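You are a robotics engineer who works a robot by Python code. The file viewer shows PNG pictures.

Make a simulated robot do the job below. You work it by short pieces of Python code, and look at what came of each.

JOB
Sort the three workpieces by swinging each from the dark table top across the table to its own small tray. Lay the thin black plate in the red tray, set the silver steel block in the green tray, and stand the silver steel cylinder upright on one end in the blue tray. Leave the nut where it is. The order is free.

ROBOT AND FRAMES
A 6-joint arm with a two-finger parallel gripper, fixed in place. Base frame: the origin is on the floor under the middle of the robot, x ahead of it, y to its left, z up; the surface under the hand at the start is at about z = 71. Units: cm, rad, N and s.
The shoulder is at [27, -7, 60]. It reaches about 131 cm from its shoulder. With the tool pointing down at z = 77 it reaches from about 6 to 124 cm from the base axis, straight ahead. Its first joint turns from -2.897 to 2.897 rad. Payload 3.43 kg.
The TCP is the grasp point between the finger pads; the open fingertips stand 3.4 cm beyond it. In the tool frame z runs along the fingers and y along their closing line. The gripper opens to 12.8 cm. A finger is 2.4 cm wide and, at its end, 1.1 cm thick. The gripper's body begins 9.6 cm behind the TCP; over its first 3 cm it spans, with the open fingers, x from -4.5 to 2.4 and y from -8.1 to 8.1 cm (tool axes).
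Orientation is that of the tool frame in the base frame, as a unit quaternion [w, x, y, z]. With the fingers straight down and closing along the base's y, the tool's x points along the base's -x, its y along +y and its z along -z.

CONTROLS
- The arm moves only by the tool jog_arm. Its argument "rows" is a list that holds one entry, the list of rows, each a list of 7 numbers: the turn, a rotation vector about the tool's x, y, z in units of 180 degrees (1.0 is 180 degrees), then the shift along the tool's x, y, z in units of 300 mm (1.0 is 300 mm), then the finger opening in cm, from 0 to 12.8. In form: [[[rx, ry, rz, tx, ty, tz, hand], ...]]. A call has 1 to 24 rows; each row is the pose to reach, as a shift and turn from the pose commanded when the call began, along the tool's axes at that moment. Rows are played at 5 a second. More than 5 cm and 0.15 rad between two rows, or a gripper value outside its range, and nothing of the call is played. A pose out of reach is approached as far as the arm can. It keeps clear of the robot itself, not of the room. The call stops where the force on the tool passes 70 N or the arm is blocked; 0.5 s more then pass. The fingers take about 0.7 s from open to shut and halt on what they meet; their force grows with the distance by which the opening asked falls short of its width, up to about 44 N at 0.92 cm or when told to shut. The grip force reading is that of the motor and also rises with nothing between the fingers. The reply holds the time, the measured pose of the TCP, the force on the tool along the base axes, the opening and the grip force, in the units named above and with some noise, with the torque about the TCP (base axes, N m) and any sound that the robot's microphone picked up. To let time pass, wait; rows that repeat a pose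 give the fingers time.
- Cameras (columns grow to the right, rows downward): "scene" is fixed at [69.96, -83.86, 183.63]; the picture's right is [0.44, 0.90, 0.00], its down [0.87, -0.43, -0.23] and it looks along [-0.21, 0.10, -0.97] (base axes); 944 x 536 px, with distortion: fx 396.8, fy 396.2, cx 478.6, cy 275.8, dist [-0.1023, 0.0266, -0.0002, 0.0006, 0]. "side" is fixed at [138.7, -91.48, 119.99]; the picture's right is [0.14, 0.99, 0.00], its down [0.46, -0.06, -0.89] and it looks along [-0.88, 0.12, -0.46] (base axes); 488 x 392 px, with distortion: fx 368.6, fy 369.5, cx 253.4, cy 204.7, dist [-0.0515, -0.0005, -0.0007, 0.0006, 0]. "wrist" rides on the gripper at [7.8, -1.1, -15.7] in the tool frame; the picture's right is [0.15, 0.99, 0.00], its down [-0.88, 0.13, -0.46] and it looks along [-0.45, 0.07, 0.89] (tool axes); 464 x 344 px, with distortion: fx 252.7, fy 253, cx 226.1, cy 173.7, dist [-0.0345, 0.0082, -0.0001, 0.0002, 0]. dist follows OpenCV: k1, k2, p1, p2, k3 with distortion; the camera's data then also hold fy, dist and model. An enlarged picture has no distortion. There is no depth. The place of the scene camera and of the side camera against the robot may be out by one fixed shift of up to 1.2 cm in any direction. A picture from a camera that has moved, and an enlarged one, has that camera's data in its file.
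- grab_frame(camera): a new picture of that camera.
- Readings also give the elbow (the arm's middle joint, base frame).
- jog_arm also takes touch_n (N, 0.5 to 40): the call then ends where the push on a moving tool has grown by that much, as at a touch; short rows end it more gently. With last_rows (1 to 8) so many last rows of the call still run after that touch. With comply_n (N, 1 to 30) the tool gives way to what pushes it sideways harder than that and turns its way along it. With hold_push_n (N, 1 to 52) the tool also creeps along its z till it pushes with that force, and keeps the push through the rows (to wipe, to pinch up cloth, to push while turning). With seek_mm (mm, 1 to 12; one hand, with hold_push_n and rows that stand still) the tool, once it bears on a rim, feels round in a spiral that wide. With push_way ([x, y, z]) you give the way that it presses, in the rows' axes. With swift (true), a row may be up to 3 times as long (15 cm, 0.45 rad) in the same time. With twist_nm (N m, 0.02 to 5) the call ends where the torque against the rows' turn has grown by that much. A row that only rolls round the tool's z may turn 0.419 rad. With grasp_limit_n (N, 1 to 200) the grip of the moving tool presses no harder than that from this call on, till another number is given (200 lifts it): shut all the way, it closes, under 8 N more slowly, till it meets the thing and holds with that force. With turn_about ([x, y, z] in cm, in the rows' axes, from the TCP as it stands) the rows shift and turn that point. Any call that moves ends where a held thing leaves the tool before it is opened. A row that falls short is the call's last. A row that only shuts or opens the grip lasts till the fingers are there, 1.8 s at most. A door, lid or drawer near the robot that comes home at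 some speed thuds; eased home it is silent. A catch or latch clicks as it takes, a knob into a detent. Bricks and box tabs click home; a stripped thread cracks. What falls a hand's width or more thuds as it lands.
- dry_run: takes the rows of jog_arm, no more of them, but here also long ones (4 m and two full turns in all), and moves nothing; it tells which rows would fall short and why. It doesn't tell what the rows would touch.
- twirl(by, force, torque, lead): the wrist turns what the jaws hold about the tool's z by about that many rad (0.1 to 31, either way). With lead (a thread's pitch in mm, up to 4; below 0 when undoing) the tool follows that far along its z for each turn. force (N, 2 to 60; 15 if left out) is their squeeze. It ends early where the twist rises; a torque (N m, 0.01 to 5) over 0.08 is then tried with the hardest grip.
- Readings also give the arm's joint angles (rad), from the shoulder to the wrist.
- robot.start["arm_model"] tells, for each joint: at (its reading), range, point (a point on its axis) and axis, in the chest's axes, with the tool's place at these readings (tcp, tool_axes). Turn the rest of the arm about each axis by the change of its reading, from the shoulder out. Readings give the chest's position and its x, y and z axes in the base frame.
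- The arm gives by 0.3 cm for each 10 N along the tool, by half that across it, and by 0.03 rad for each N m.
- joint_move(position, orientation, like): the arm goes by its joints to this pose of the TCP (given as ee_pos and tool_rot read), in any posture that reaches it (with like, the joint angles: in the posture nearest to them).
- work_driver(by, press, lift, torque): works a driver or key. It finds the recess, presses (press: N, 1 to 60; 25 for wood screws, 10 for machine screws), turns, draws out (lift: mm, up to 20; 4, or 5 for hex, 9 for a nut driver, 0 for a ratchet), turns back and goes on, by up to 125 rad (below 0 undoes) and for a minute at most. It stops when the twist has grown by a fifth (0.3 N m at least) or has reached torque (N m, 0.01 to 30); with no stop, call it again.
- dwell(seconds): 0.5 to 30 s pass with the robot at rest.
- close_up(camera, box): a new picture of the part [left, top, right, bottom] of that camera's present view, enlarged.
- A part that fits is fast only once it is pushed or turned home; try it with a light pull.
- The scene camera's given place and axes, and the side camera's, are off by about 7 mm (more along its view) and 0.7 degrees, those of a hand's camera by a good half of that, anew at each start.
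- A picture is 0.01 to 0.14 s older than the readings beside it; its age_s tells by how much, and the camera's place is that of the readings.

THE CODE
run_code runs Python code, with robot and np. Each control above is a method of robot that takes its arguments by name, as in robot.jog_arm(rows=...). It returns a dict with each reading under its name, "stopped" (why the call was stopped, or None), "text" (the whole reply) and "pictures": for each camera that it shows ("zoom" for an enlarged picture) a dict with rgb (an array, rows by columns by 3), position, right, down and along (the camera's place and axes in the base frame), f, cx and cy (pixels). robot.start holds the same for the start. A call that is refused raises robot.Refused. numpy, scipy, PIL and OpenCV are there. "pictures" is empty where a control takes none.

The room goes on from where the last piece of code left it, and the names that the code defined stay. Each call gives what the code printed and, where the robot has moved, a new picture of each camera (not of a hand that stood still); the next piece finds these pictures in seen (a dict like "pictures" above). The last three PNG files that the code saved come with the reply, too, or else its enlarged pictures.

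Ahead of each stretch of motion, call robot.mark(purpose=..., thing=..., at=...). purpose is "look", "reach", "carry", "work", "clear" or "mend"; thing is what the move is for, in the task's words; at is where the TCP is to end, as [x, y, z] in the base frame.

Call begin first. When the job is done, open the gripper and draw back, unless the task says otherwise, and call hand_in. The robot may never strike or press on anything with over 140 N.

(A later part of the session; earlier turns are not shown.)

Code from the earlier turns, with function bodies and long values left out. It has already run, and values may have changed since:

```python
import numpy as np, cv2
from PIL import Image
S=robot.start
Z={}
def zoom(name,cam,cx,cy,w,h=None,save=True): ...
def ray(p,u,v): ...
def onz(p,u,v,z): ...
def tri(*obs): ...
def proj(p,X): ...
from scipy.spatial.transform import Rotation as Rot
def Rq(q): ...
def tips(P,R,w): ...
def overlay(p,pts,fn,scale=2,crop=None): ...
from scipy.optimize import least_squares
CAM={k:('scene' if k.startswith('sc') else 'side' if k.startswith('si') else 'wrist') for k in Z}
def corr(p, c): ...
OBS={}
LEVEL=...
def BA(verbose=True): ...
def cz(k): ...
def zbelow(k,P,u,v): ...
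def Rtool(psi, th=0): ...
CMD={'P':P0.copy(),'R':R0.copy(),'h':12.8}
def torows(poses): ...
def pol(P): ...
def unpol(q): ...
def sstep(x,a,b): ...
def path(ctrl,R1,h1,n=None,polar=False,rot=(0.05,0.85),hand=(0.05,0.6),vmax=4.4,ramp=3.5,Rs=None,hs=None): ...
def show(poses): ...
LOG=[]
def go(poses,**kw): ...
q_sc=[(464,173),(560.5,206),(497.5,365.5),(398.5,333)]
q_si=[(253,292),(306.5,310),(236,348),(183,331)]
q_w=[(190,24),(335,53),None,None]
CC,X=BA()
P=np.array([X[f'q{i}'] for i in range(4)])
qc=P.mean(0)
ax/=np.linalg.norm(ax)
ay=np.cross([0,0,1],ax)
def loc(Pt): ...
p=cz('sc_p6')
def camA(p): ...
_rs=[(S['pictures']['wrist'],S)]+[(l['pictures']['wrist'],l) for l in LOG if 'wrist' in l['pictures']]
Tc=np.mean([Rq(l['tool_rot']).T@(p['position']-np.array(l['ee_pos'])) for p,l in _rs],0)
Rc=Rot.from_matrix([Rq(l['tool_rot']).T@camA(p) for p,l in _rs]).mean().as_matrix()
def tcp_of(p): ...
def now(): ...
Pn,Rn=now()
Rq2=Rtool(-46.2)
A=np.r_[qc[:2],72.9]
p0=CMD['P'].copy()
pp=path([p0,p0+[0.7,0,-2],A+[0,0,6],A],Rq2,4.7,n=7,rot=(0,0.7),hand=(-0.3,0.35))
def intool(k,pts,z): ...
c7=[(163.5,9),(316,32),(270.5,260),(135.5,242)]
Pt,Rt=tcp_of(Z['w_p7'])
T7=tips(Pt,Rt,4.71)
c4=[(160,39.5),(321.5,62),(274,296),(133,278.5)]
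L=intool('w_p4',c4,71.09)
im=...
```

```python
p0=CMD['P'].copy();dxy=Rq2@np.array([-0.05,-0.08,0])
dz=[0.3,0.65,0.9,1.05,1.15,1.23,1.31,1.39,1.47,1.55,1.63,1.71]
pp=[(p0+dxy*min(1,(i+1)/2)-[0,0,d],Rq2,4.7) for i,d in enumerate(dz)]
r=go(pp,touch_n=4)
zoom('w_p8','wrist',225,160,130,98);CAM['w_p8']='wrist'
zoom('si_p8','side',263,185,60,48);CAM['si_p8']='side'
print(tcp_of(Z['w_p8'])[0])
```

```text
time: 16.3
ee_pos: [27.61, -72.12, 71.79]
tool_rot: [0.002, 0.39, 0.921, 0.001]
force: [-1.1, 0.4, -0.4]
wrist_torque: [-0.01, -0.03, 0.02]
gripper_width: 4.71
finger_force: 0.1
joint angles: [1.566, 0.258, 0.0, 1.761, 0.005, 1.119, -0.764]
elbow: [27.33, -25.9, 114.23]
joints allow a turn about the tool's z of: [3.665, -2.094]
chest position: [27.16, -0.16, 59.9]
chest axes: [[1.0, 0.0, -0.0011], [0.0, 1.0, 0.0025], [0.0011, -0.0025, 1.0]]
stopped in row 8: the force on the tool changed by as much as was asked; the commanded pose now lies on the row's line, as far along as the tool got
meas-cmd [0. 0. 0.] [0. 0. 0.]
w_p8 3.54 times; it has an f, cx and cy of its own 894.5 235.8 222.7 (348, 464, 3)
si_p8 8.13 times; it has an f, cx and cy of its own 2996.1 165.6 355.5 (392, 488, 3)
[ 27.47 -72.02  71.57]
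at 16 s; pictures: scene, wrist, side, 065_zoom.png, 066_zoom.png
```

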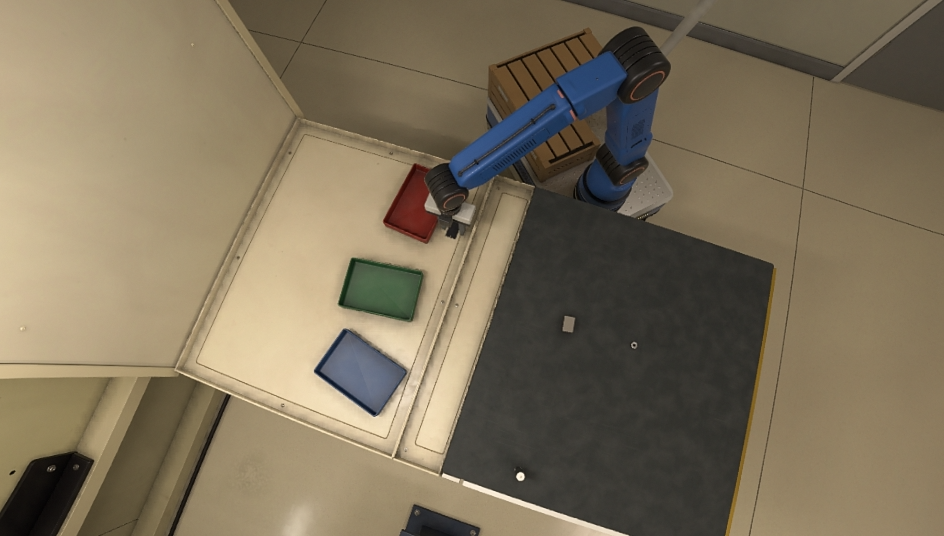

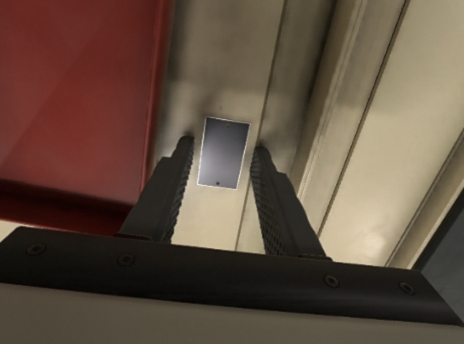

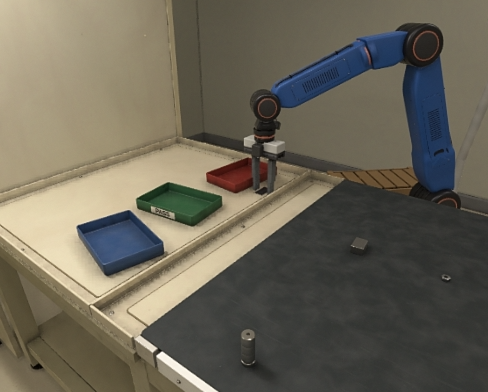

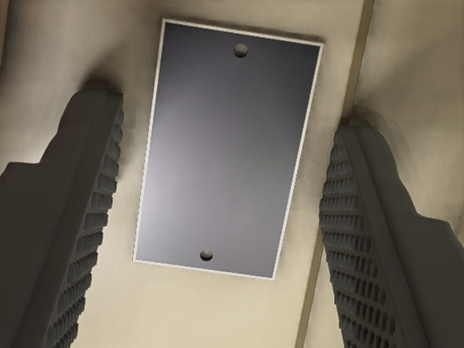

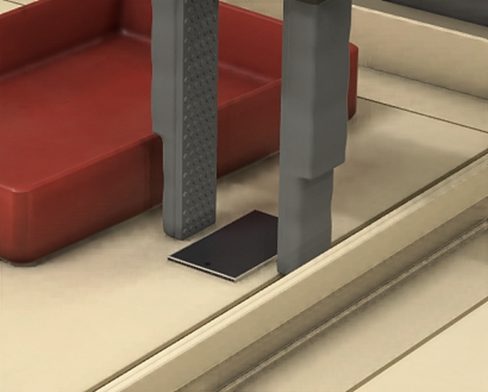

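```python
def plate_edges(k,c):
    # refine the four corners from the ridge of the bright rim
    g=Z[k]['rgb'].astype(float).mean(2);from scipy.ndimage import map_coordinates as mc
    c=np.array(c,float);lines=[]
    for i in range(4):
        a,b=c[i],c[(i+1)%4];t=(b-a)/np.linalg.norm(b-a);n=np.array([-t[1],t[0]]);pts=[]
        for s in np.linspace(.08,.92,40):
            o=np.arange(-1.5,6.01,.1);q=a+(b-a)*s+o[:,None]*n
            v=mc(g,[q[:,1],q[:,0]],order=3);pts.append(q[np.argmax(v)])
        pts=np.array(pts)
        for _ in range(3):
            m=pts.mean(0);_,_,Vt=np.linalg.svd(pts-m);e=abs((pts-m)@Vt[1]);pts=pts[e<=np.percentile(e,85)]
        lines.append(np.r_[Vt[1],-Vt[1]@m])
    out=[]
    for i in range(4):
        h=np.cross(lines[i-1],lines[i]);out.append(h[:2]/h[2])
    return np.array(out)
def pnp(k,c,dims):
    Pt,Rt=tcp_of(Z[k]);p=cz(k);a,b=dims[0]/2,dims[1]/2
    M=np.array([[a,-b,0],[a,b,0],[-a,b,0],[-a,-b,0]])
    f=lambda x:np.concatenate([proj(p,Pt+Rt@(x[:3]+Rot.from_rotvec([0,0,x[3]]).apply(m)))-u for m,u in zip(M,c)])
    s=least_squares(f,[0,0,3.3,0]);return s.x[:3].round(3),round(np.degrees(s.x[3]),2),round(np.sqrt(np.mean(s.fun**2)),2)
c8=[(162,17),(324,44),(274,279.5),(132.5,260.5)]
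c2=[(167.5,35.5),(281,53),(247,223),(146.5,210)]
np.set_printoptions(precision=3)
for k,c in [('w_p2',c2),('w_p4',c4),('w_p7',c7),('w_p8',c8)]:
    e=plate_edges(k,c);print(k,pnp(k,e,(5.87,3.38)),tcp_of(Z[k])[0])
np.set_printoptions(precision=2)
```

```text
w_p2 (array([0.188, 0.031, 5.176]), np.float64(-0.01), np.float64(0.16)) [ 49.063 -38.402  76.383]
w_p4 (array([-0.387, -0.034,  3.2  ]), np.float64(-0.44), np.float64(0.28)) [ 48.552 -38.266  74.31 ]
w_p7 (array([ 0.002, -0.116,  4.283]), np.float64(0.25), np.float64(0.18)) [ 27.607 -72.13   72.772]
w_p8 (array([ 0.046, -0.072,  3.241]), np.float64(0.29), np.float64(0.19)) [ 27.469 -72.022  71.571]
at 16 s; pictures: none, as the robot has not moved
```

```python
CMD['R']=Rq2
p=CMD['P']+[0,0,-0.04]
r=go([(p,Rq2,0.0)],grasp_limit_n=10)
zoom('w_p9','wrist',225,160,130,98);CAM['w_p9']='wrist'
zoom('si_p9','side',263,185,60,48);CAM['si_p9']='side'
```

```text
time: 17.6
ee_pos: [27.53, -72.07, 71.88]
tool_rot: [0.0, 0.39, 0.921, 0.001]
force: [-0.3, 0.0, -0.3]
wrist_torque: [0.01, 0.01, 0.05]
gripper_width: 3.47
finger_force: 10.3
joint angles: [1.564, 0.258, 0.0, 1.759, 0.0, 1.124, -0.761]
elbow: [27.35, -26.1, 114.22]
joints allow a turn about the tool's z of: [3.665, -2.094]
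chest position: [27.16, -0.16, 59.9]
chest axes: [[1.0, 0.0, -0.0011], [0.0, 1.0, 0.0025], [0.0011, -0.0025, 1.0]]
meas-cmd [-0.08  0.05  0.13] [ 0.11 -0.04  0.3 ]
w_p9 3.54 times; it has an f, cx and cy of its own 894.5 235.8 222.7 (348, 464, 3)
si_p9 8.13 times; it has an f, cx and cy of its own 2996.1 165.6 355.5 (392, 488, 3)
at 18 s; pictures: scene, wrist, side, 069_zoom.png, 070_zoom.png
```

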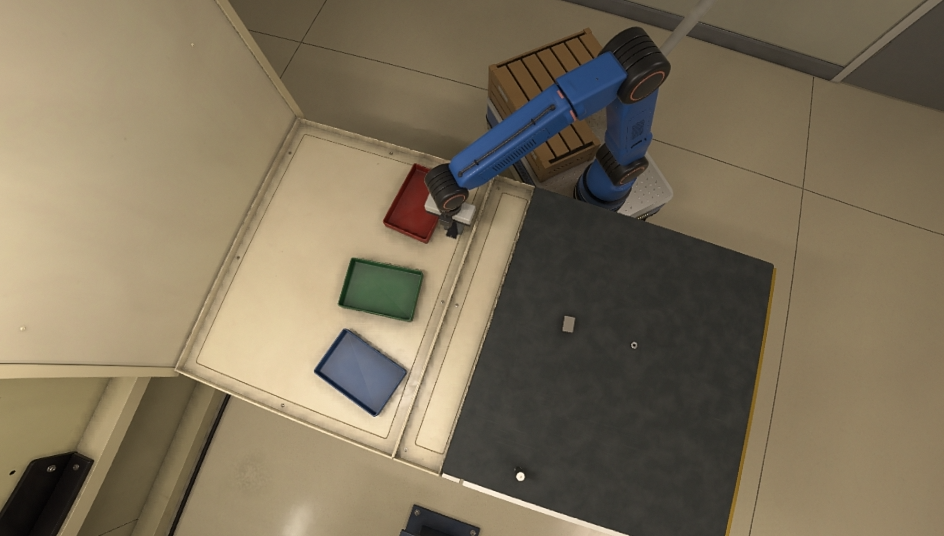

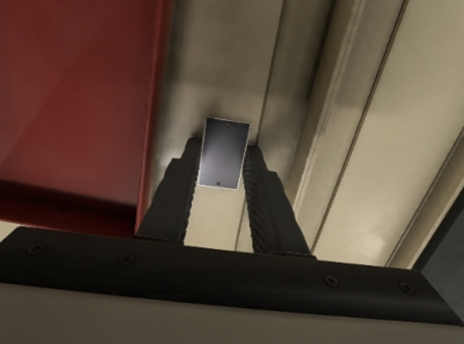

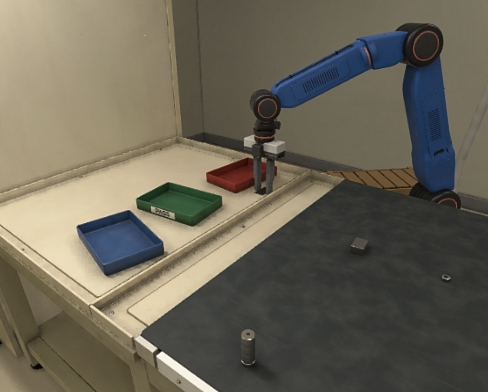

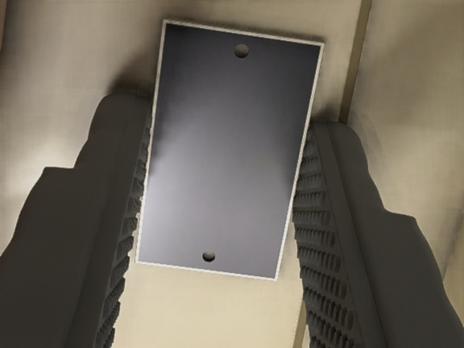

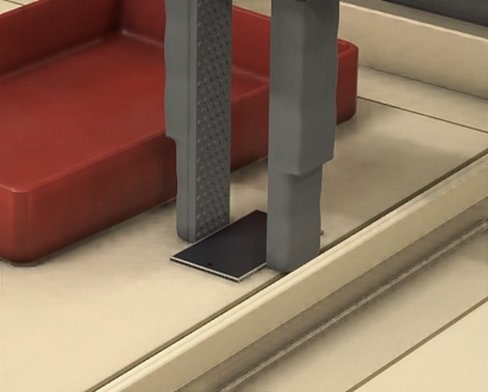

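```python
np.set_printoptions(precision=3)
c9=[(163,18),(324.5,43),(276,281),(135,263)]
for j in range(3):
    zoom('w_p9','wrist',225,160,130,98)
    e=plate_edges('w_p9',c9);print(pnp('w_p9',e,(5.87,3.38)),tcp_of(Z['w_p9'])[0])
np.set_printoptions(precision=2)
im=[cv2.resize(Z[k]['rgb'][y0:y0+100,x0:x0+200],None,fx=5,fy=5,interpolation=cv2.INTER_CUBIC) for k,x0,y0 in [('si_p8',145,195),('si_p9',145,195)]]
Image.fromarray(np.clip(np.vstack(im).astype(float)*1.3,0,255).astype(np.uint8)).save('a.png')
```

```text
w_p9 3.54 times; it has an f, cx and cy of its own 894.5 235.8 222.7 (348, 464, 3)
(array([ 0.044, -0.033,  3.22 ]), np.float64(-0.25), np.float64(0.1)) [ 27.61  -72.012  71.604]
w_p9 3.54 times; it has an f, cx and cy of its own 894.5 235.8 222.7 (348, 464, 3)
(array([ 0.043, -0.032,  3.222]), np.float64(-0.25), np.float64(0.15)) [ 27.61  -72.012  71.604]
w_p9 3.54 times; it has an f, cx and cy of its own 894.5 235.8 222.7 (348, 464, 3)
(array([ 0.042, -0.032,  3.224]), np.float64(-0.26), np.float64(0.12)) [ 27.61  -72.012  71.604]
at 18 s; pictures: a.png
```

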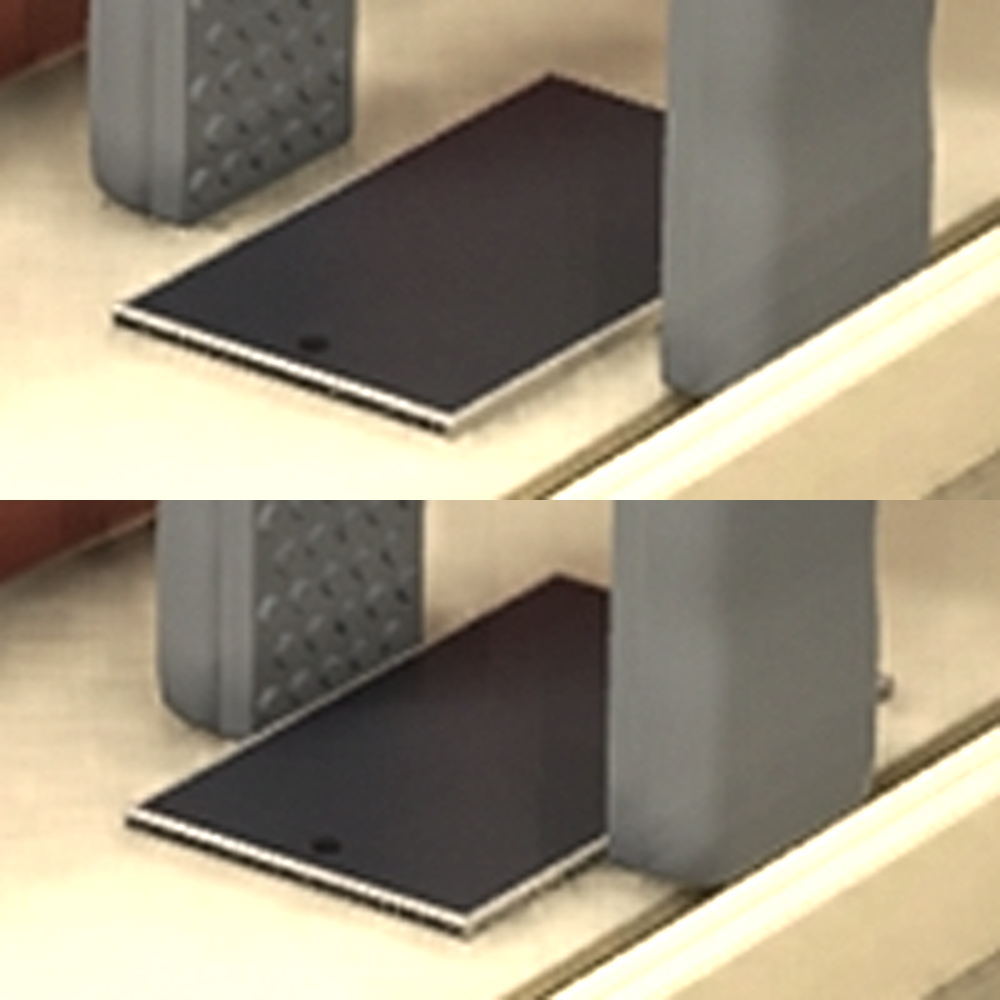

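```python
cen={n:np.mean([X[f'{n}{i}'] for i in range(4)],0) for n in ['red','green','blue','bl']};print(cen)
p0=CMD['P'].copy()
E=np.r_[cen['red'][:2]+[0.3,0.2],p0[2]+1.15]
Rr=Rtool(-50)
pp=path([p0,p0+[0,0,6],p0+[0,0,7.5],E+[0,0,5.5],E+[0,0,4.5],E],Rr,0.0,n=9,ramp=3,rot=(0.2,0.85));show(pp)
# clearance over the near rim
a,b=X['red1'][:2],X['red2'][:2];t=(b-a)/np.linalg.norm(b-a);nn=np.array([-t[1],t[0]])
for P,R,h in pp: print('centre to rim',round((P[:2]-a)@nn,2),'tips over rim',round(P[2]-p0[2]+68.13-71.45,2))
```

```text
{'red': array([ 15.71, -77.75,  71.45]), 'green': array([ 35.6 , -99.27,  71.45]), 'blue': array([  54.85, -113.98,   71.45]), 'bl': array([ 68.74, -55.87,  72.78])}
rows 9 len 20.3 step 3.12 rot 0.023
[ 27.61 -72.12  72.32] psi -46.2 lean 0.0 0.0
[ 27.52 -72.16  74.28] psi -46.2 lean 0.0 0.0
[ 26.34 -72.71  76.83] psi -46.3 lean 0.0 0.0
[ 23.73 -73.94  77.91] psi -47.2 lean 0.0 0.0
[ 20.91 -75.26  77.97] psi -48.6 lean 0.0 0.0
[ 18.16 -76.55  77.32] psi -49.7 lean 0.0 0.0
[ 16.25 -77.44  75.41] psi -50.0 lean 0.0 0.0
[ 16.01 -77.55  73.47] psi -50.0 lean 0.0 0.0
[ 16.01 -77.55  72.9 ] psi -50.0 lean 0.0 0.0
centre to rim 5.28 tips over rim -2.75
centre to rim 5.18 tips over rim -0.79
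centre to rim 3.93 tips over rim 1.76
centre to rim 1.15 tips over rim 2.84
centre to rim -1.85 tips over rim 2.9
centre to rim -4.77 tips over rim 2.25
centre to rim -6.81 tips over rim 0.34
centre to rim -7.06 tips over rim -1.6
centre to rim -7.06 tips over rim -2.17
at 18 s; pictures: none, as the robot has not moved
```

```python
robot.mark(purpose='carry',thing='thin black plate',at=[float(E[0]),float(E[1]),72.1])
r=go(pp)
if r['stopped'] is None and r['gripper_width']>3.2:
    p0=CMD['P'].copy()
    dz=[0.25,0.45,0.6,0.7,0.8,0.9,1.0,1.1,1.2,1.3,1.4]
    r=go([(p0-[0,0,d],Rr,0.0) for d in dz],touch_n=3)
zoom('w_p10','wrist',225,160,130,98);CAM['w_p10']='wrist'
zoom('si_p10','side',241,170,70,56);CAM['si_p10']='side'
```

```text
time: 19.9
ee_pos: [16.05, -77.62, 72.86]
tool_rot: [0.002, 0.422, 0.907, 0.004]
force: [-0.4, 0.4, -0.6]
wrist_torque: [-0.04, 0.03, -0.03]
gripper_width: 3.44
finger_force: 10.3
joint angles: [1.728, 0.36, 0.0, 1.588, 0.009, 1.196, -0.857]
elbow: [23.24, -31.15, 112.17]
joints allow a turn about the tool's z of: [3.84, -2.094]
chest position: [27.15, -0.18, 59.9]
chest axes: [[1.0, -0.0002, -0.0009], [0.0002, 1.0, 0.0028], [0.0009, -0.0028, 1.0]]
meas-cmd [ 0.04 -0.07 -0.04] [ 0.32 -0.4   0.1 ]
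time: 21.5
ee_pos: [15.97, -77.66, 72.09]
tool_rot: [0.002, 0.423, 0.906, 0.003]
force: [0.2, 1.3, 1.7]
wrist_torque: [0.03, 0.02, -0.04]
gripper_width: 3.44
finger_force: 9.9
joint angles: [1.728, 0.365, 0.0, 1.595, 0.007, 1.185, -0.857]
elbow: [23.12, -31.5, 111.85]
joints allow a turn about the tool's z of: [3.84, -2.094]
chest position: [27.15, -0.17, 59.9]
chest axes: [[1.0, 0.0, -0.001], [0.0, 1.0, 0.0027], [0.001, -0.0027, 1.0]]
stopped in row 6: the force on the tool changed by as much as was asked; the commanded pose now lies on the row's line, as far along as the tool got
meas-cmd [0. 0. 0.] [0. 0. 0.]
w_p10 3.54 times; it has an f, cx and cy of its own 894.5 235.8 222.7 (348, 464, 3)
si_p10 6.96 times; it has an f, cx and cy of its own 2564.3 330.7 437.0 (392, 488, 3)
at 22 s; pictures: scene, wrist, side, 077_zoom.png, 078_zoom.png
```

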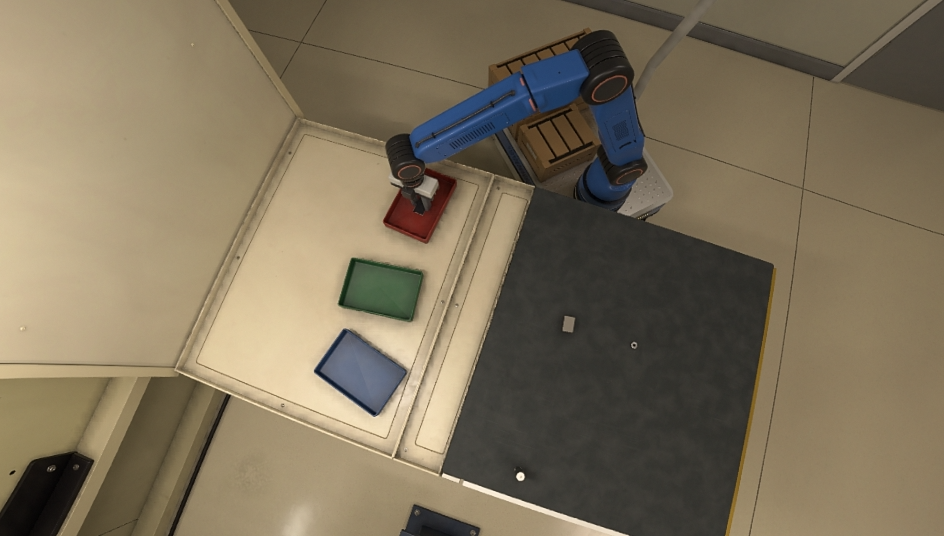

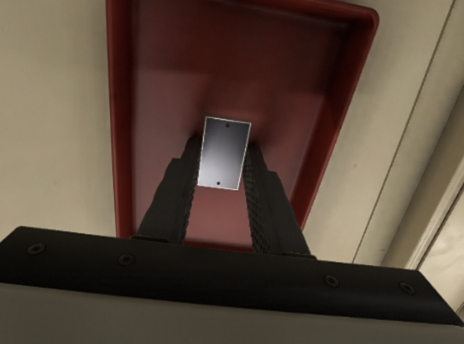

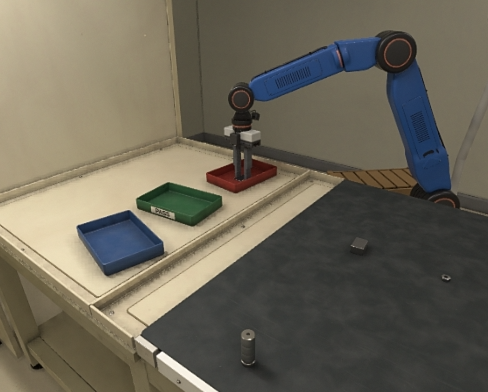

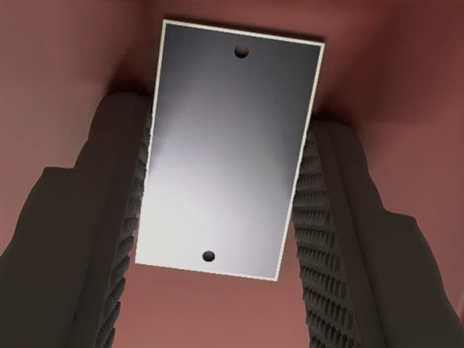

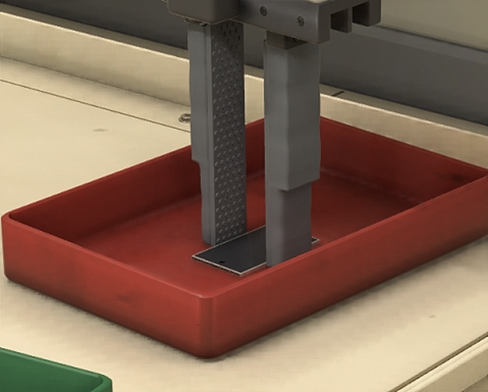

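```python
CMD['R']=Rr
p0=CMD['P'].copy()
robot.mark(purpose='clear',thing='thin black plate',at=[float(a) for a in p0])
r=go([(p0,Rr,5.6)])
B=np.r_[cen['bl'][:2],74.85]
Pb=np.array([X[f'bl{i}'] for i in range(4)]);d=Pb[2]+Pb[3]-Pb[0]-Pb[1];psb=np.degrees(np.arctan2(d[1],d[0]));print(psb)
Rb=Rtool(psb)
pp=path([p0,p0+[0,0,10],p0+[0,0,13],B+[0,0,13],B+[0,0,12],B+[0,0,8],B],Rb,5.6,polar=False,rot=(0.1,0.8),vmax=4.4,ramp=4.5);show(pp)
print(robot.dry_run(rows=torows(pp))['text'])
assert r['gripper_width']>5
robot.mark(purpose='reach',thing='silver steel block',at=[float(a) for a in B])
r=go(pp)
zoom('w_b1','wrist',225,160,130,98);CAM['w_b1']='wrist'
zoom('si_b1','side',359,240,60,48);CAM['si_b1']='side'
```

```text
time: 22.3
ee_pos: [16.16, -77.67, 72.15]
tool_rot: [0.001, 0.423, 0.906, 0.004]
force: [0.6, 0.0, -0.6]
mean force: [0.14, 0.32, 0.71]
wrist_torque: [-0.02, 0.03, 0.04]
gripper_width: 5.65
finger_force: 0.1
joint angles: [1.726, 0.365, 0.0, 1.595, 0.005, 1.185, -0.853]
elbow: [23.29, -31.17, 111.92]
joints allow a turn about the tool's z of: [3.84, -2.094]
chest position: [27.15, -0.18, 59.9]
chest axes: [[1.0, 0.0, -0.001], [0.0, 1.0, 0.0028], [0.001, -0.0028, 1.0]]
meas-cmd [ 0.19 -0.01  0.06] [ 0.37 -0.3  -0.05]
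-38.44814104017116
rows 20 len 70.5 step 4.34 rot 0.026
[ 15.97 -77.66  72.56] psi -50.0 lean 0.0 5.6
[ 16.03 -77.63  74.32] psi -50.0 lean 0.0 5.6
[ 16.84 -77.3   77.22] psi -50.0 lean 0.0 5.6
[ 19.53 -76.19  79.86] psi -49.9 lean 0.0 5.6
[ 23.19 -74.68  81.56] psi -49.4 lean 0.0 5.6
[ 27.06 -73.08  82.7 ] psi -48.6 lean 0.0 5.6
[ 30.99 -71.45  83.54] psi -47.4 lean 0.0 5.6
[ 34.96 -69.82  84.18] psi -46.0 lean 0.0 5.6
[ 38.94 -68.17  84.69] psi -44.5 lean 0.0 5.6
[ 42.93 -66.52  85.08] psi -43.0 lean 0.0 5.6
[ 46.93 -64.87  85.36] psi -41.6 lean 0.0 5.6
[ 50.94 -63.22  85.52] psi -40.3 lean 0.0 5.6
[ 54.95 -61.56  85.54] psi -39.3 lean 0.0 5.6
[ 58.95 -59.91  85.37] psi -38.6 lean 0.0 5.6
[ 62.93 -58.26  84.84] psi -38.4 lean 0.0 5.6
[ 66.67 -56.72  83.4 ] psi -38.4 lean 0.0 5.6
[ 68.55 -55.94  80.13] psi -38.4 lean 0.0 5.6
[ 68.73 -55.87  77.08] psi -38.4 lean 0.0 5.6
[ 68.74 -55.87  75.32] psi -38.4 lean 0.0 5.6
[ 68.74 -55.87  74.85] psi -38.4 lean 0.0 5.6
every row is in reach
time: 26.7
ee_pos: [68.81, -55.52, 75.25]
tool_rot: [0.002, 0.33, 0.944, 0.002]
force: [1.0, 0.0, -0.1]
wrist_torque: [0.0, 0.0, 0.05]
gripper_width: 5.65
finger_force: 0.1
joint angles: [0.862, 0.222, 0.0, 1.737, 0.005, 1.18, -0.192]
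elbow: [37.95, -19.78, 115.25]
joints allow a turn about the tool's z of: [3.142, -2.793]
chest position: [27.18, -0.13, 59.89]
chest axes: [[1.0, 0.0002, -0.0016], [-0.0002, 1.0, 0.0021], [0.0016, -0.0021, 1.0]]
meas-cmd [0.07 0.35 0.4 ] [ 0.14 -0.29 -0.09]
w_b1 3.54 times; it has an f, cx and cy of its own 894.5 235.8 222.7 (348, 464, 3)
si_b1 8.01 times; it has an f, cx and cy of its own 2952.9 -607.1 -88.7 (392, 488, 3)
at 27 s; pictures: scene, wrist, side, 083_zoom.png, 084_zoom.png
```

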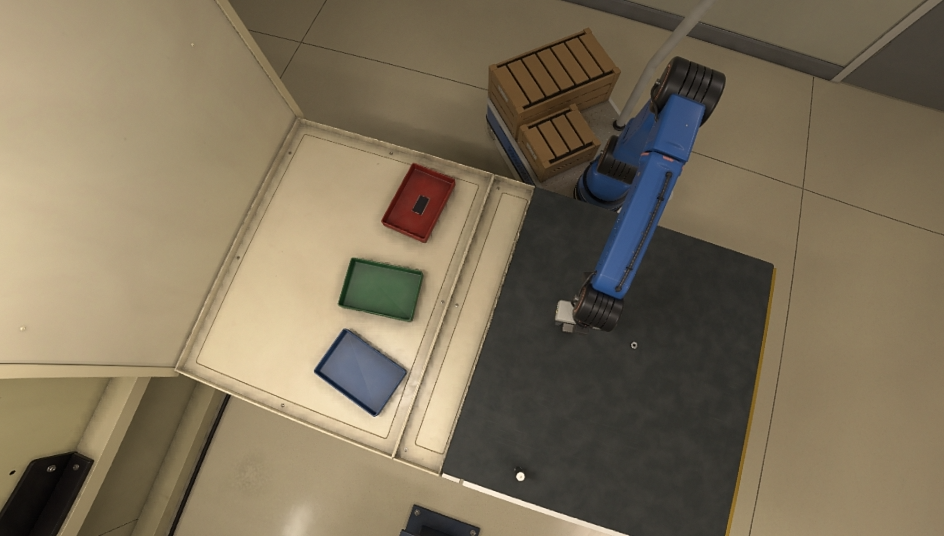

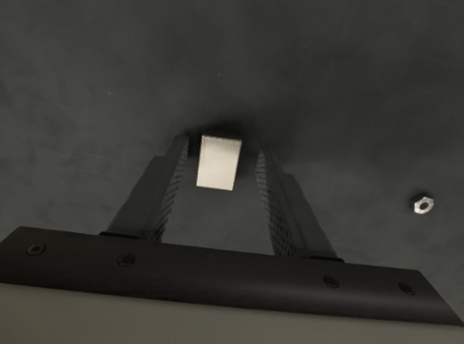

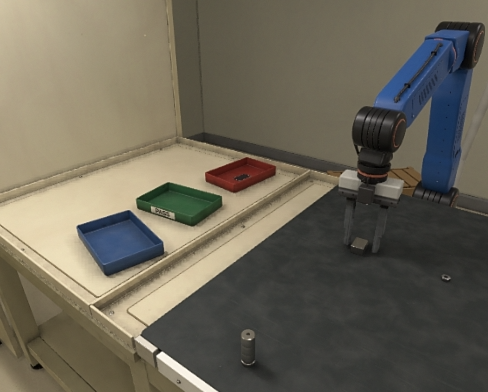

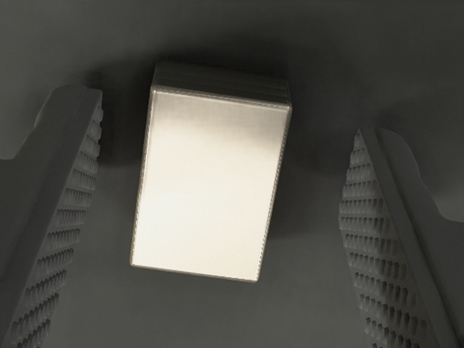

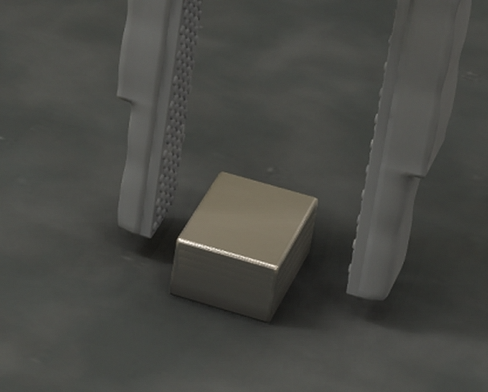

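```python
cb=[(151,86),(293,106),(258,283),(129,265)]
print(pnp('w_b1',cb,(4.33,2.94)),tcp_of(Z['w_b1'])[0])
L=intool('w_b1',cb,72.78);print(L.mean(0))
zoom('sc_trays3','scene',410,240,300,170);CAM['sc_trays3']='scene'
```

```text
(array([-0.29, -0.34,  2.2 ]), np.float64(0.19), np.float64(0.74)) [ 68.76 -55.56  75.08]
[-0.33 -0.33  2.3 ]
sc_trays3 3.03 times; it has an f, cx and cy of its own 1201.9 692.0 381.4 (536, 944, 3)
at 27 s; pictures: 086_zoom.png
```

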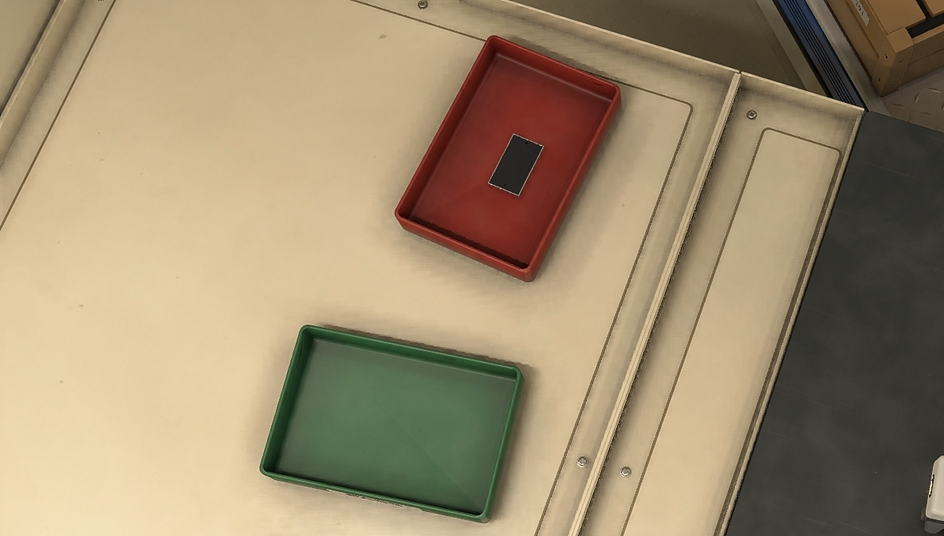

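```python
p1=CMD['P']+Rb@np.array([-0.28,-0.32,0.38])
robot.mark(purpose='reach',thing='silver steel block',at=[float(a) for a in p1])
r=go([(p1,Rb,4.6),(p1,Rb,0.0)],grasp_limit_n=25)
zoom('w_b2','wrist',225,160,130,98);CAM['w_b2']='wrist'
zoom('si_b2','side',359,240,60,48);CAM['si_b2']='side'
```

```text
time: 29.1
ee_pos: [68.7, -56.2, 74.81]
tool_rot: [0.001, 0.329, 0.944, 0.003]
force: [0.7, -0.2, 0.0]
wrist_torque: [0.01, 0.03, 0.01]
gripper_width: 2.94
finger_force: 22.4
joint angles: [0.867, 0.23, 0.0, 1.73, 0.007, 1.182, -0.201]
elbow: [38.05, -20.37, 114.76]
joints allow a turn about the tool's z of: [3.142, -2.793]
chest position: [27.18, -0.14, 59.89]
chest axes: [[1.0, 0.0, -0.0016], [0.0, 1.0, 0.0021], [0.0016, -0.0021, 1.0]]
meas-cmd [-0.06  0.09  0.34] [ 0.29 -0.22  0.02]
w_b2 3.54 times; it has an f, cx and cy of its own 894.5 235.8 222.7 (348, 464, 3)
si_b2 8.01 times; it has an f, cx and cy of its own 2952.9 -607.1 -88.7 (392, 488, 3)
at 29 s; pictures: scene, wrist, side, 088_zoom.png, 089_zoom.png
```

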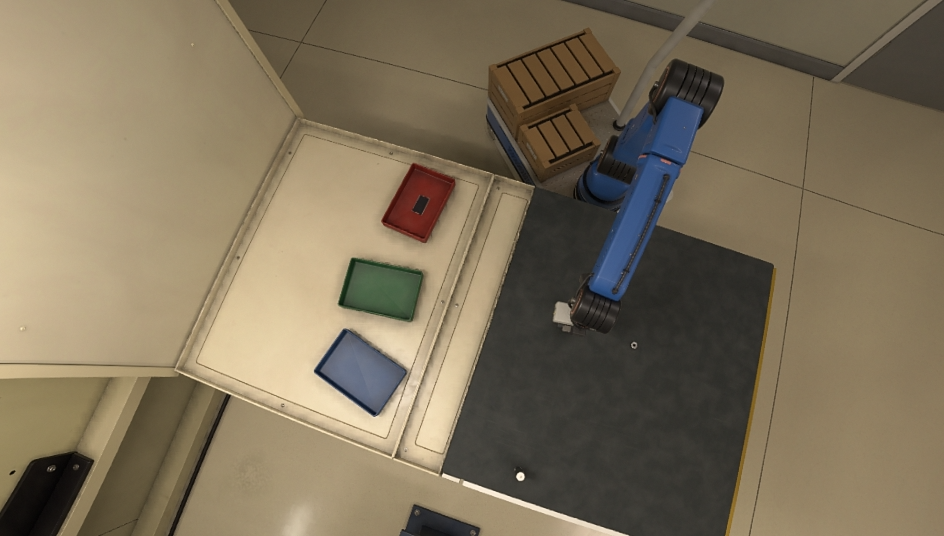

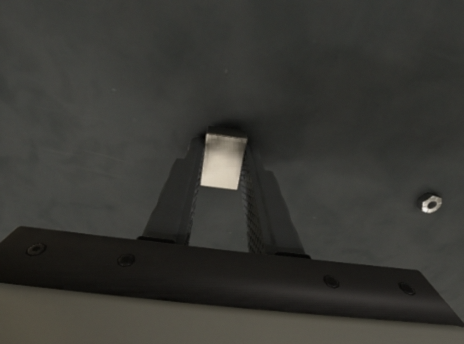

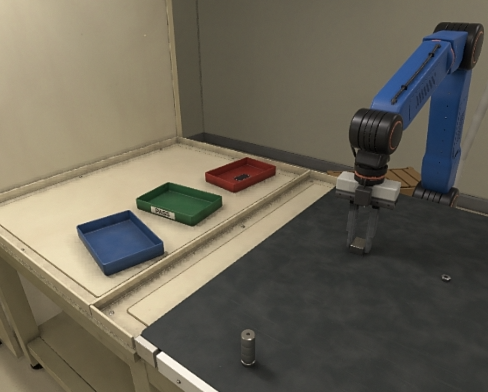

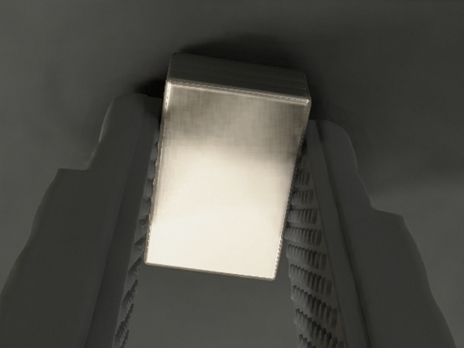

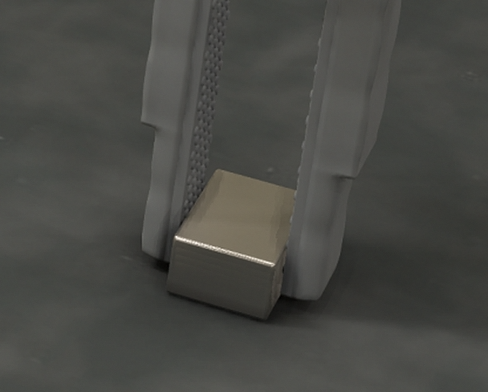

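```python
p0=CMD['P'].copy()
E=np.r_[cen['green'][:2],p0[2]-2.28+1.3]
Rg=Rtool(-38)
pp=path([p0,p0+[0,0,7],p0+[0,0,8],E+[0,0,10],E+[0,0,9.5],E+[0,0,7],E],Rg,0.0,polar=True,rot=(0.1,0.85),vmax=3.9,ramp=5);show(pp)
dr=robot.dry_run(rows=torows(pp))['text'];print(dr)
assert 'every row' in dr
robot.mark(purpose='carry',thing='silver steel block',at=[float(E[0]),float(E[1]),72.5])
r=go(pp)
if r['stopped'] is None and r['gripper_width']>2.7:
    p0=CMD['P'].copy()
    dz=[0.3,0.6,0.8,0.95,1.08,1.2,1.32,1.44,1.56,1.68,1.8,1.92,2.04,2.16]
    r=go([(p0-[0,0,d],Rg,0.0) for d in dz],touch_n=3)
zoom('w_b3','wrist',225,160,130,98);CAM['w_b3']='wrist'
zoom('si_b3','side',180,195,80,64);CAM['si_b3']='side'
```

```text
rows 21 len 64.9 step 3.85 rot 0.001
[ 68.76 -56.29  74.84] psi -38.4 lean 0.0 0.0
[ 68.73 -56.37  76.22] psi -38.4 lean 0.0 0.0
[ 68.45 -57.45  78.34] psi -38.4 lean 0.0 0.0
[ 67.61 -60.23  79.84] psi -38.4 lean 0.0 0.0
[ 66.37 -63.68  80.72] psi -38.4 lean 0.0 0.0
[ 64.86 -67.19  81.28] psi -38.4 lean 0.0 0.0
[ 63.15 -70.62  81.66] psi -38.4 lean 0.0 0.0
[ 61.24 -73.95  81.94] psi -38.3 lean 0.0 0.0
[ 59.14 -77.18  82.14] psi -38.3 lean 0.0 0.0
[ 56.87 -80.29  82.27] psi -38.2 lean 0.0 0.0
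[ 54.44 -83.27  82.35] psi -38.2 lean 0.0 0.0
[ 51.86 -86.13  82.37] psi -38.1 lean 0.0 0.0
[ 49.13 -88.86  82.32] psi -38.1 lean 0.0 0.0
[ 46.28 -91.45  82.19] psi -38.0 lean 0.0 0.0
[ 43.31 -93.89  81.92] psi -38.0 lean 0.0 0.0
[ 40.25 -96.18  81.41] psi -38.0 lean 0.0 0.0
[ 37.3  -98.19  80.27] psi -38.0 lean 0.0 0.0
[ 35.74 -99.19  77.68] psi -38.0 lean 0.0 0.0
[ 35.6  -99.27  75.24] psi -38.0 lean 0.0 0.0
[ 35.6  -99.27  73.86] psi -38.0 lean 0.0 0.0
[ 35.6  -99.27  73.49] psi -38.0 lean 0.0 0.0
every row is in reach
time: 33.7
ee_pos: [35.67, -99.29, 73.61]
tool_rot: [0.0, 0.325, 0.946, 0.001]
force: [-0.2, -0.4, -1.6]
wrist_torque: [0.0, 0.0, -0.02]
gripper_width: 2.94
finger_force: 22.3
joint angles: [1.478, 0.782, 0.0, 0.845, 0.002, 1.515, -0.817]
elbow: [30.82, -50.41, 97.26]
joints allow a turn about the tool's z of: [3.84, -2.094]
chest position: [27.07, -0.35, 59.9]
chest axes: [[1.0, -0.0002, -0.0012], [0.0002, 1.0, 0.0039], [0.0012, -0.0039, 1.0]]
meas-cmd [ 0.07 -0.02  0.12] [ 0.11 -0.04  0.08]
time: 35.8
ee_pos: [35.65, -99.25, 72.47]
tool_rot: [0.0, 0.325, 0.946, 0.001]
force: [0.2, 0.7, -2.2]
wrist_torque: [-0.03, 0.05, 0.0]
gripper_width: 2.94
finger_force: 22.0
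joint angles: [1.478, 0.778, 0.0, 0.873, 0.003, 1.491, -0.817]
elbow: [30.99, -49.97, 97.54]
joints allow a turn about the tool's z of: [3.84, -2.094]
chest position: [27.07, -0.35, 59.9]
chest axes: [[1.0, 0.0, -0.0012], [0.0, 1.0, 0.0039], [0.0012, -0.0039, 1.0]]
stopped in row 8: the force on the tool changed by as much as was asked; the commanded pose now lies on the row's line, as far along as the tool got
meas-cmd [0. 0. 0.] [0. 0. 0.]
w_b3 3.54 times; it has an f, cx and cy of its own 894.5 235.8 222.7 (348, 464, 3)
si_b3 6.05 times; it has an f, cx and cy of its own 2229.1 689.9 254.5 (392, 488, 3)
at 36 s; pictures: scene, wrist, side, 094_zoom.png, 095_zoom.png
```

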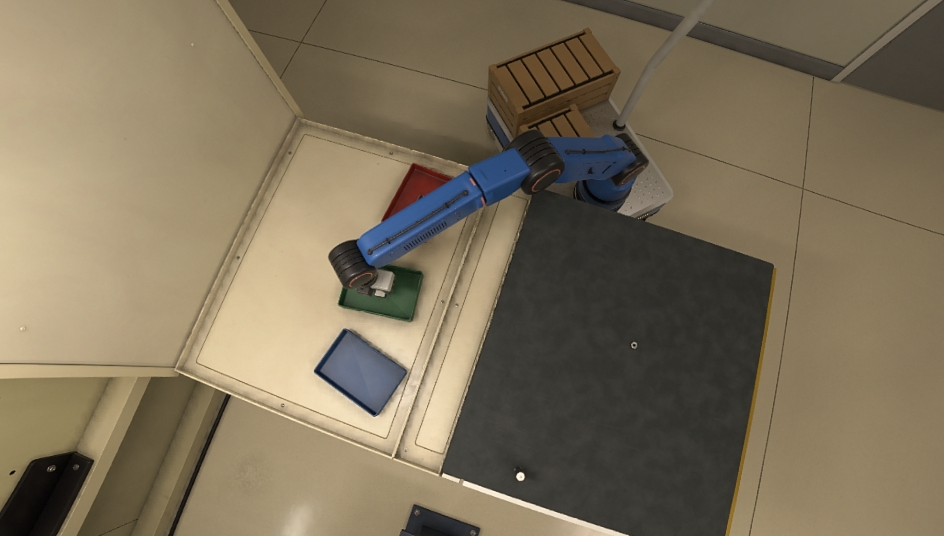

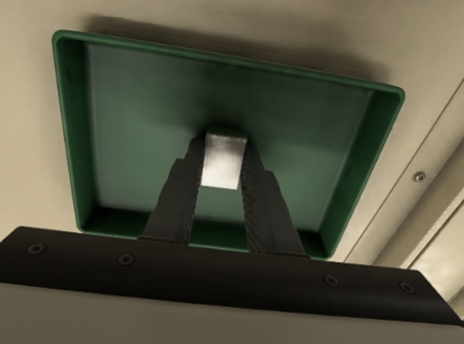

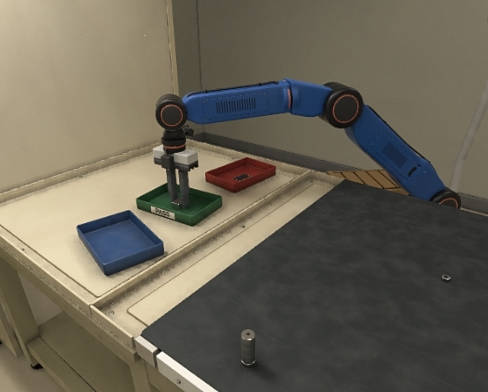

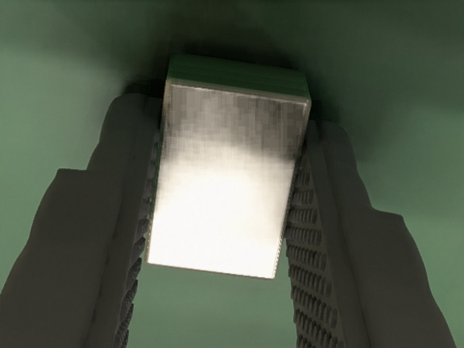

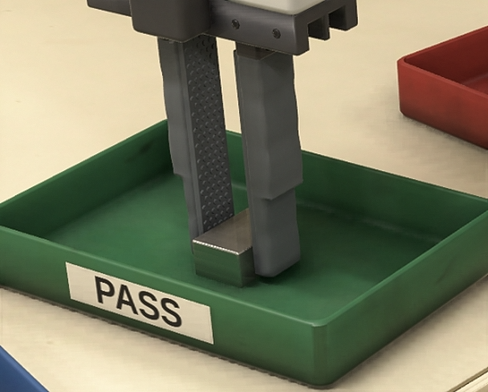

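```python
CMD['R']=Rg
cy=X['cyl'];psc=np.degrees(pol(cy)[1]);print(cy,pol(cy),psc)
Rc35=Rtool(psc,35);dzt=Rc35[:,2]
G=np.r_[cy[:2],74.85]-1.6*dzt;print(G)
p0=CMD['P']+[0,0,-0.05]
ppc=path([p0,p0+[0,0,10],p0+[0,0,13],G-15*dzt+[0,0,-1],G-14*dzt,G-12*dzt,G-7*dzt,G],Rc35,6.4,polar=True,rot=(0.08,0.75),vmax=4.6,ramp=4.5,hs=5.6);show(ppc)
print(robot.dry_run(rows=torows(ppc))['text'])
def fingerpts(P,R,h):
    return np.array([P+R@np.array([x,s*(h/2+t),z]) for s in(-1,1) for x in(-1.2,0,1.2) for t in(0,1.1) for z in np.arange(-9,3.41,0.4)])
def dcyl(F,c,z0,z1,rad=1.1):
    dr=np.maximum(np.hypot(*(F[:,:2]-c[:2]).T)-rad,0);dz=np.maximum(np.maximum(F[:,2]-z1,z0-F[:,2]),0);return np.hypot(dr,dz).min()
print([round(float(dcyl(fingerpts(*q),cy,70.9,77.2)),1) for q in ppc])
print([round(float(fingerpts(*q)[:,2].min()),1) for q in ppc])
```

```text
[ 97.22 -86.21  77.17] [105.79  -0.85  77.17] -48.44491816244476
[ 96.62 -85.53  76.16]
rows 21 len 75.8 step 4.39 rot 0.082
[ 35.65 -99.25  72.9 ] psi -38.0 lean 0.0 5.6
[ 35.73 -99.25  74.68] psi -38.0 lean 0.0 5.6
[ 36.71 -99.21  77.57] psi -38.0 lean 0.0 5.6
[ 39.78 -99.04  80.11] psi -38.1 lean 0.4 5.64
[ 43.82 -98.66  81.73] psi -38.6 lean 2.2 5.72
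[ 48.02 -98.09  82.83] psi -39.5 lean 5.0 5.82
[ 52.26 -97.31  83.66] psi -40.6 lean 8.7 5.94
[ 56.49 -96.35  84.31] psi -41.8 lean 12.9 6.07
[ 60.7  -95.2   84.84] psi -43.2 lean 17.4 6.19
[ 64.85 -93.86  85.28] psi -44.5 lean 21.9 6.29
[ 68.96 -92.35  85.63] psi -45.8 lean 26.1 6.36
[ 73.01 -90.68  85.9 ] psi -46.9 lean 29.8 6.4
[ 77.   -88.85  86.08] psi -47.8 lean 32.7 6.4
[ 80.93 -86.9   86.14] psi -48.3 lean 34.5 6.4
[ 84.82 -84.87  86.03] psi -48.4 lean 35.0 6.4
[ 88.72 -82.93  85.52] psi -48.4 lean 35.0 6.4
[ 92.46 -82.    83.7 ] psi -48.4 lean 35.0 6.4
[ 94.55 -83.25  80.54] psi -48.4 lean 35.0 6.4
[ 95.76 -84.56  78.01] psi -48.4 lean 35.0 6.4
[ 96.43 -85.32  76.55] psi -48.4 lean 35.0 6.4
[ 96.62 -85.53  76.16] psi -48.4 lean 35.0 6.4
every row is in reach
[58.1, 58.0, 57.0, 54.0, 49.9, 45.5, 41.1, 36.6, 32.2, 27.8, 23.6, 19.5, 15.6, 12.1, 9.3, 7.4, 5.4, 2.6, 2.1, 2.1, 2.1]
[69.5, 71.3, 74.2, 76.7, 78.3, 79.3, 80.1, 80.7, 81.2, 81.6, 82.0, 82.3, 82.6, 82.7, 82.6, 82.0, 80.2, 77.1, 74.5, 73.1, 72.7]
at 36 s; pictures: scene, wrist, side
```

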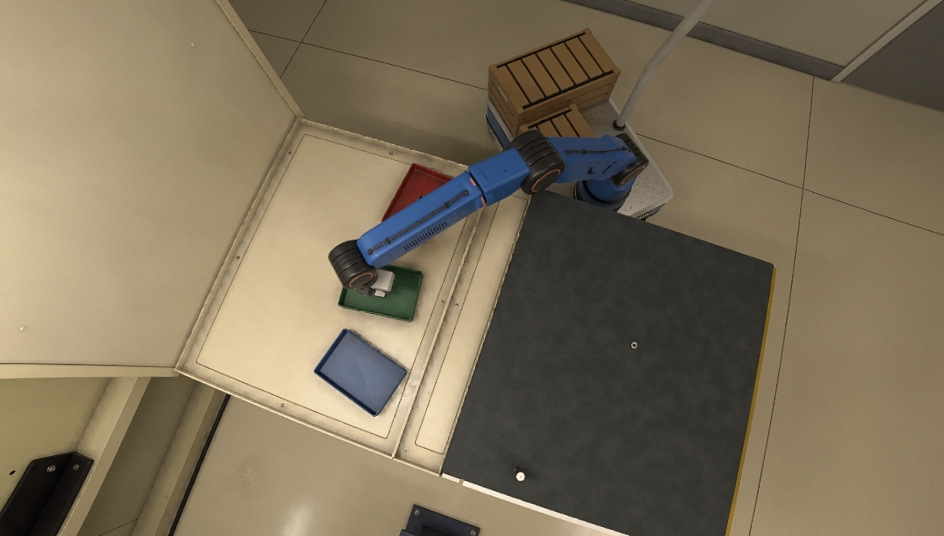

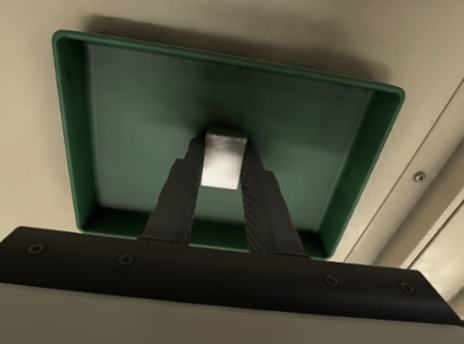

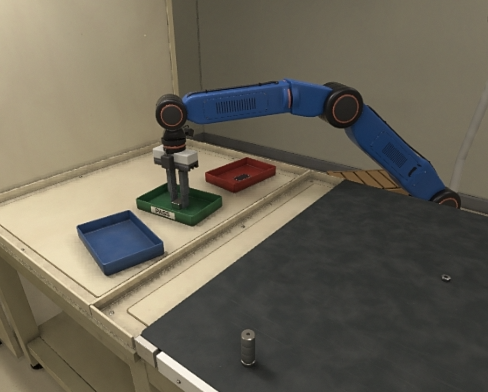

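```python
robot.mark(purpose='clear',thing='silver steel block',at=[float(a) for a in p0])
r=go([(p0,Rg,5.6)])
assert r['gripper_width']>5
G1=G-1.8*dzt
ppc=path([p0,p0+[0,0,10],p0+[0,0,13],G-15*dzt+[0,0,-1],G-14*dzt,G-12*dzt,G-8*dzt,G1],Rc35,6.6,polar=True,rot=(0.08,0.77),n=22,ramp=5)
print([round(float(dcyl(fingerpts(*q),cy,70.9,77.2)),1) for q in ppc])
robot.mark(purpose='reach',thing='silver steel cylinder',at=[float(a) for a in G])
r=go(ppc)
zoom('w_c1','wrist',225,150,150,112);CAM['w_c1']='wrist'
zoom('si_c1','side',245,335,100,80);CAM['si_c1']='side'
zoom('sc_c1','scene',515,465,100,56);CAM['sc_c1']='scene'
```

```text
time: 37.4
ee_pos: [35.74, -99.21, 72.24]
tool_rot: [0.003, 0.325, 0.946, 0.002]
force: [-0.7, -0.1, -0.9]
wrist_torque: [-0.02, 0.04, -0.03]
gripper_width: 5.56
finger_force: 0.0
joint angles: [1.48, 0.777, 0.0, 0.88, 0.009, 1.482, -0.819]
elbow: [30.91, -50.21, 97.72]
joints allow a turn about the tool's z of: [3.84, -2.094]
chest position: [27.07, -0.34, 59.9]
chest axes: [[1.0, 0.0, -0.0012], [0.0, 1.0, 0.0038], [0.0012, -0.0038, 1.0]]
meas-cmd [ 0.09  0.04 -0.18] [ 0.1  -0.4   0.08]
rows 22 len 74.3 step 4.16 rot 0.077
[58.1, 58.1, 57.5, 55.1, 51.4, 47.3, 43.1, 38.9, 34.6, 30.5, 26.3, 22.3, 18.5, 14.9, 11.7, 9.2, 7.6, 5.9, 3.3, 2.2, 2.2, 2.2]
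time: 42.3
ee_pos: [95.87, -84.73, 77.74]
tool_rot: [0.277, 0.39, 0.87, -0.119]
force: [-0.2, 0.5, -0.7]
wrist_torque: [-0.03, -0.02, -0.02]
gripper_width: 6.56
finger_force: 0.0
joint angles: [0.848, 0.698, 0.0, 1.009, 0.012, 0.82, -0.009]
elbow: [53.53, -36.98, 101.34]
joints allow a turn about the tool's z of: [2.967, -2.967]
chest position: [27.1, -0.11, 59.8]
chest axes: [[1.0, 0.0001, -0.0019], [-0.0001, 1.0, 0.0029], [0.0019, -0.0029, 1.0]]
meas-cmd [-0.06  0.02  0.1 ] [ 0.27 -0.45  0.32]
w_c1 3.07 times; it has an f, cx and cy of its own 776.6 235.4 247.4 (348, 464, 3)
si_c1 4.78 times; it has an f, cx and cy of its own 1762.3 284.9 -432.2 (392, 488, 3)
sc_c1 8.78 times; it has an f, cx and cy of its own 3482.9 141.6 -1442.3 (536, 944, 3)
at 42 s; pictures: scene, wrist, side, 101_zoom.png, 102_zoom.png, 103_zoom.png
```

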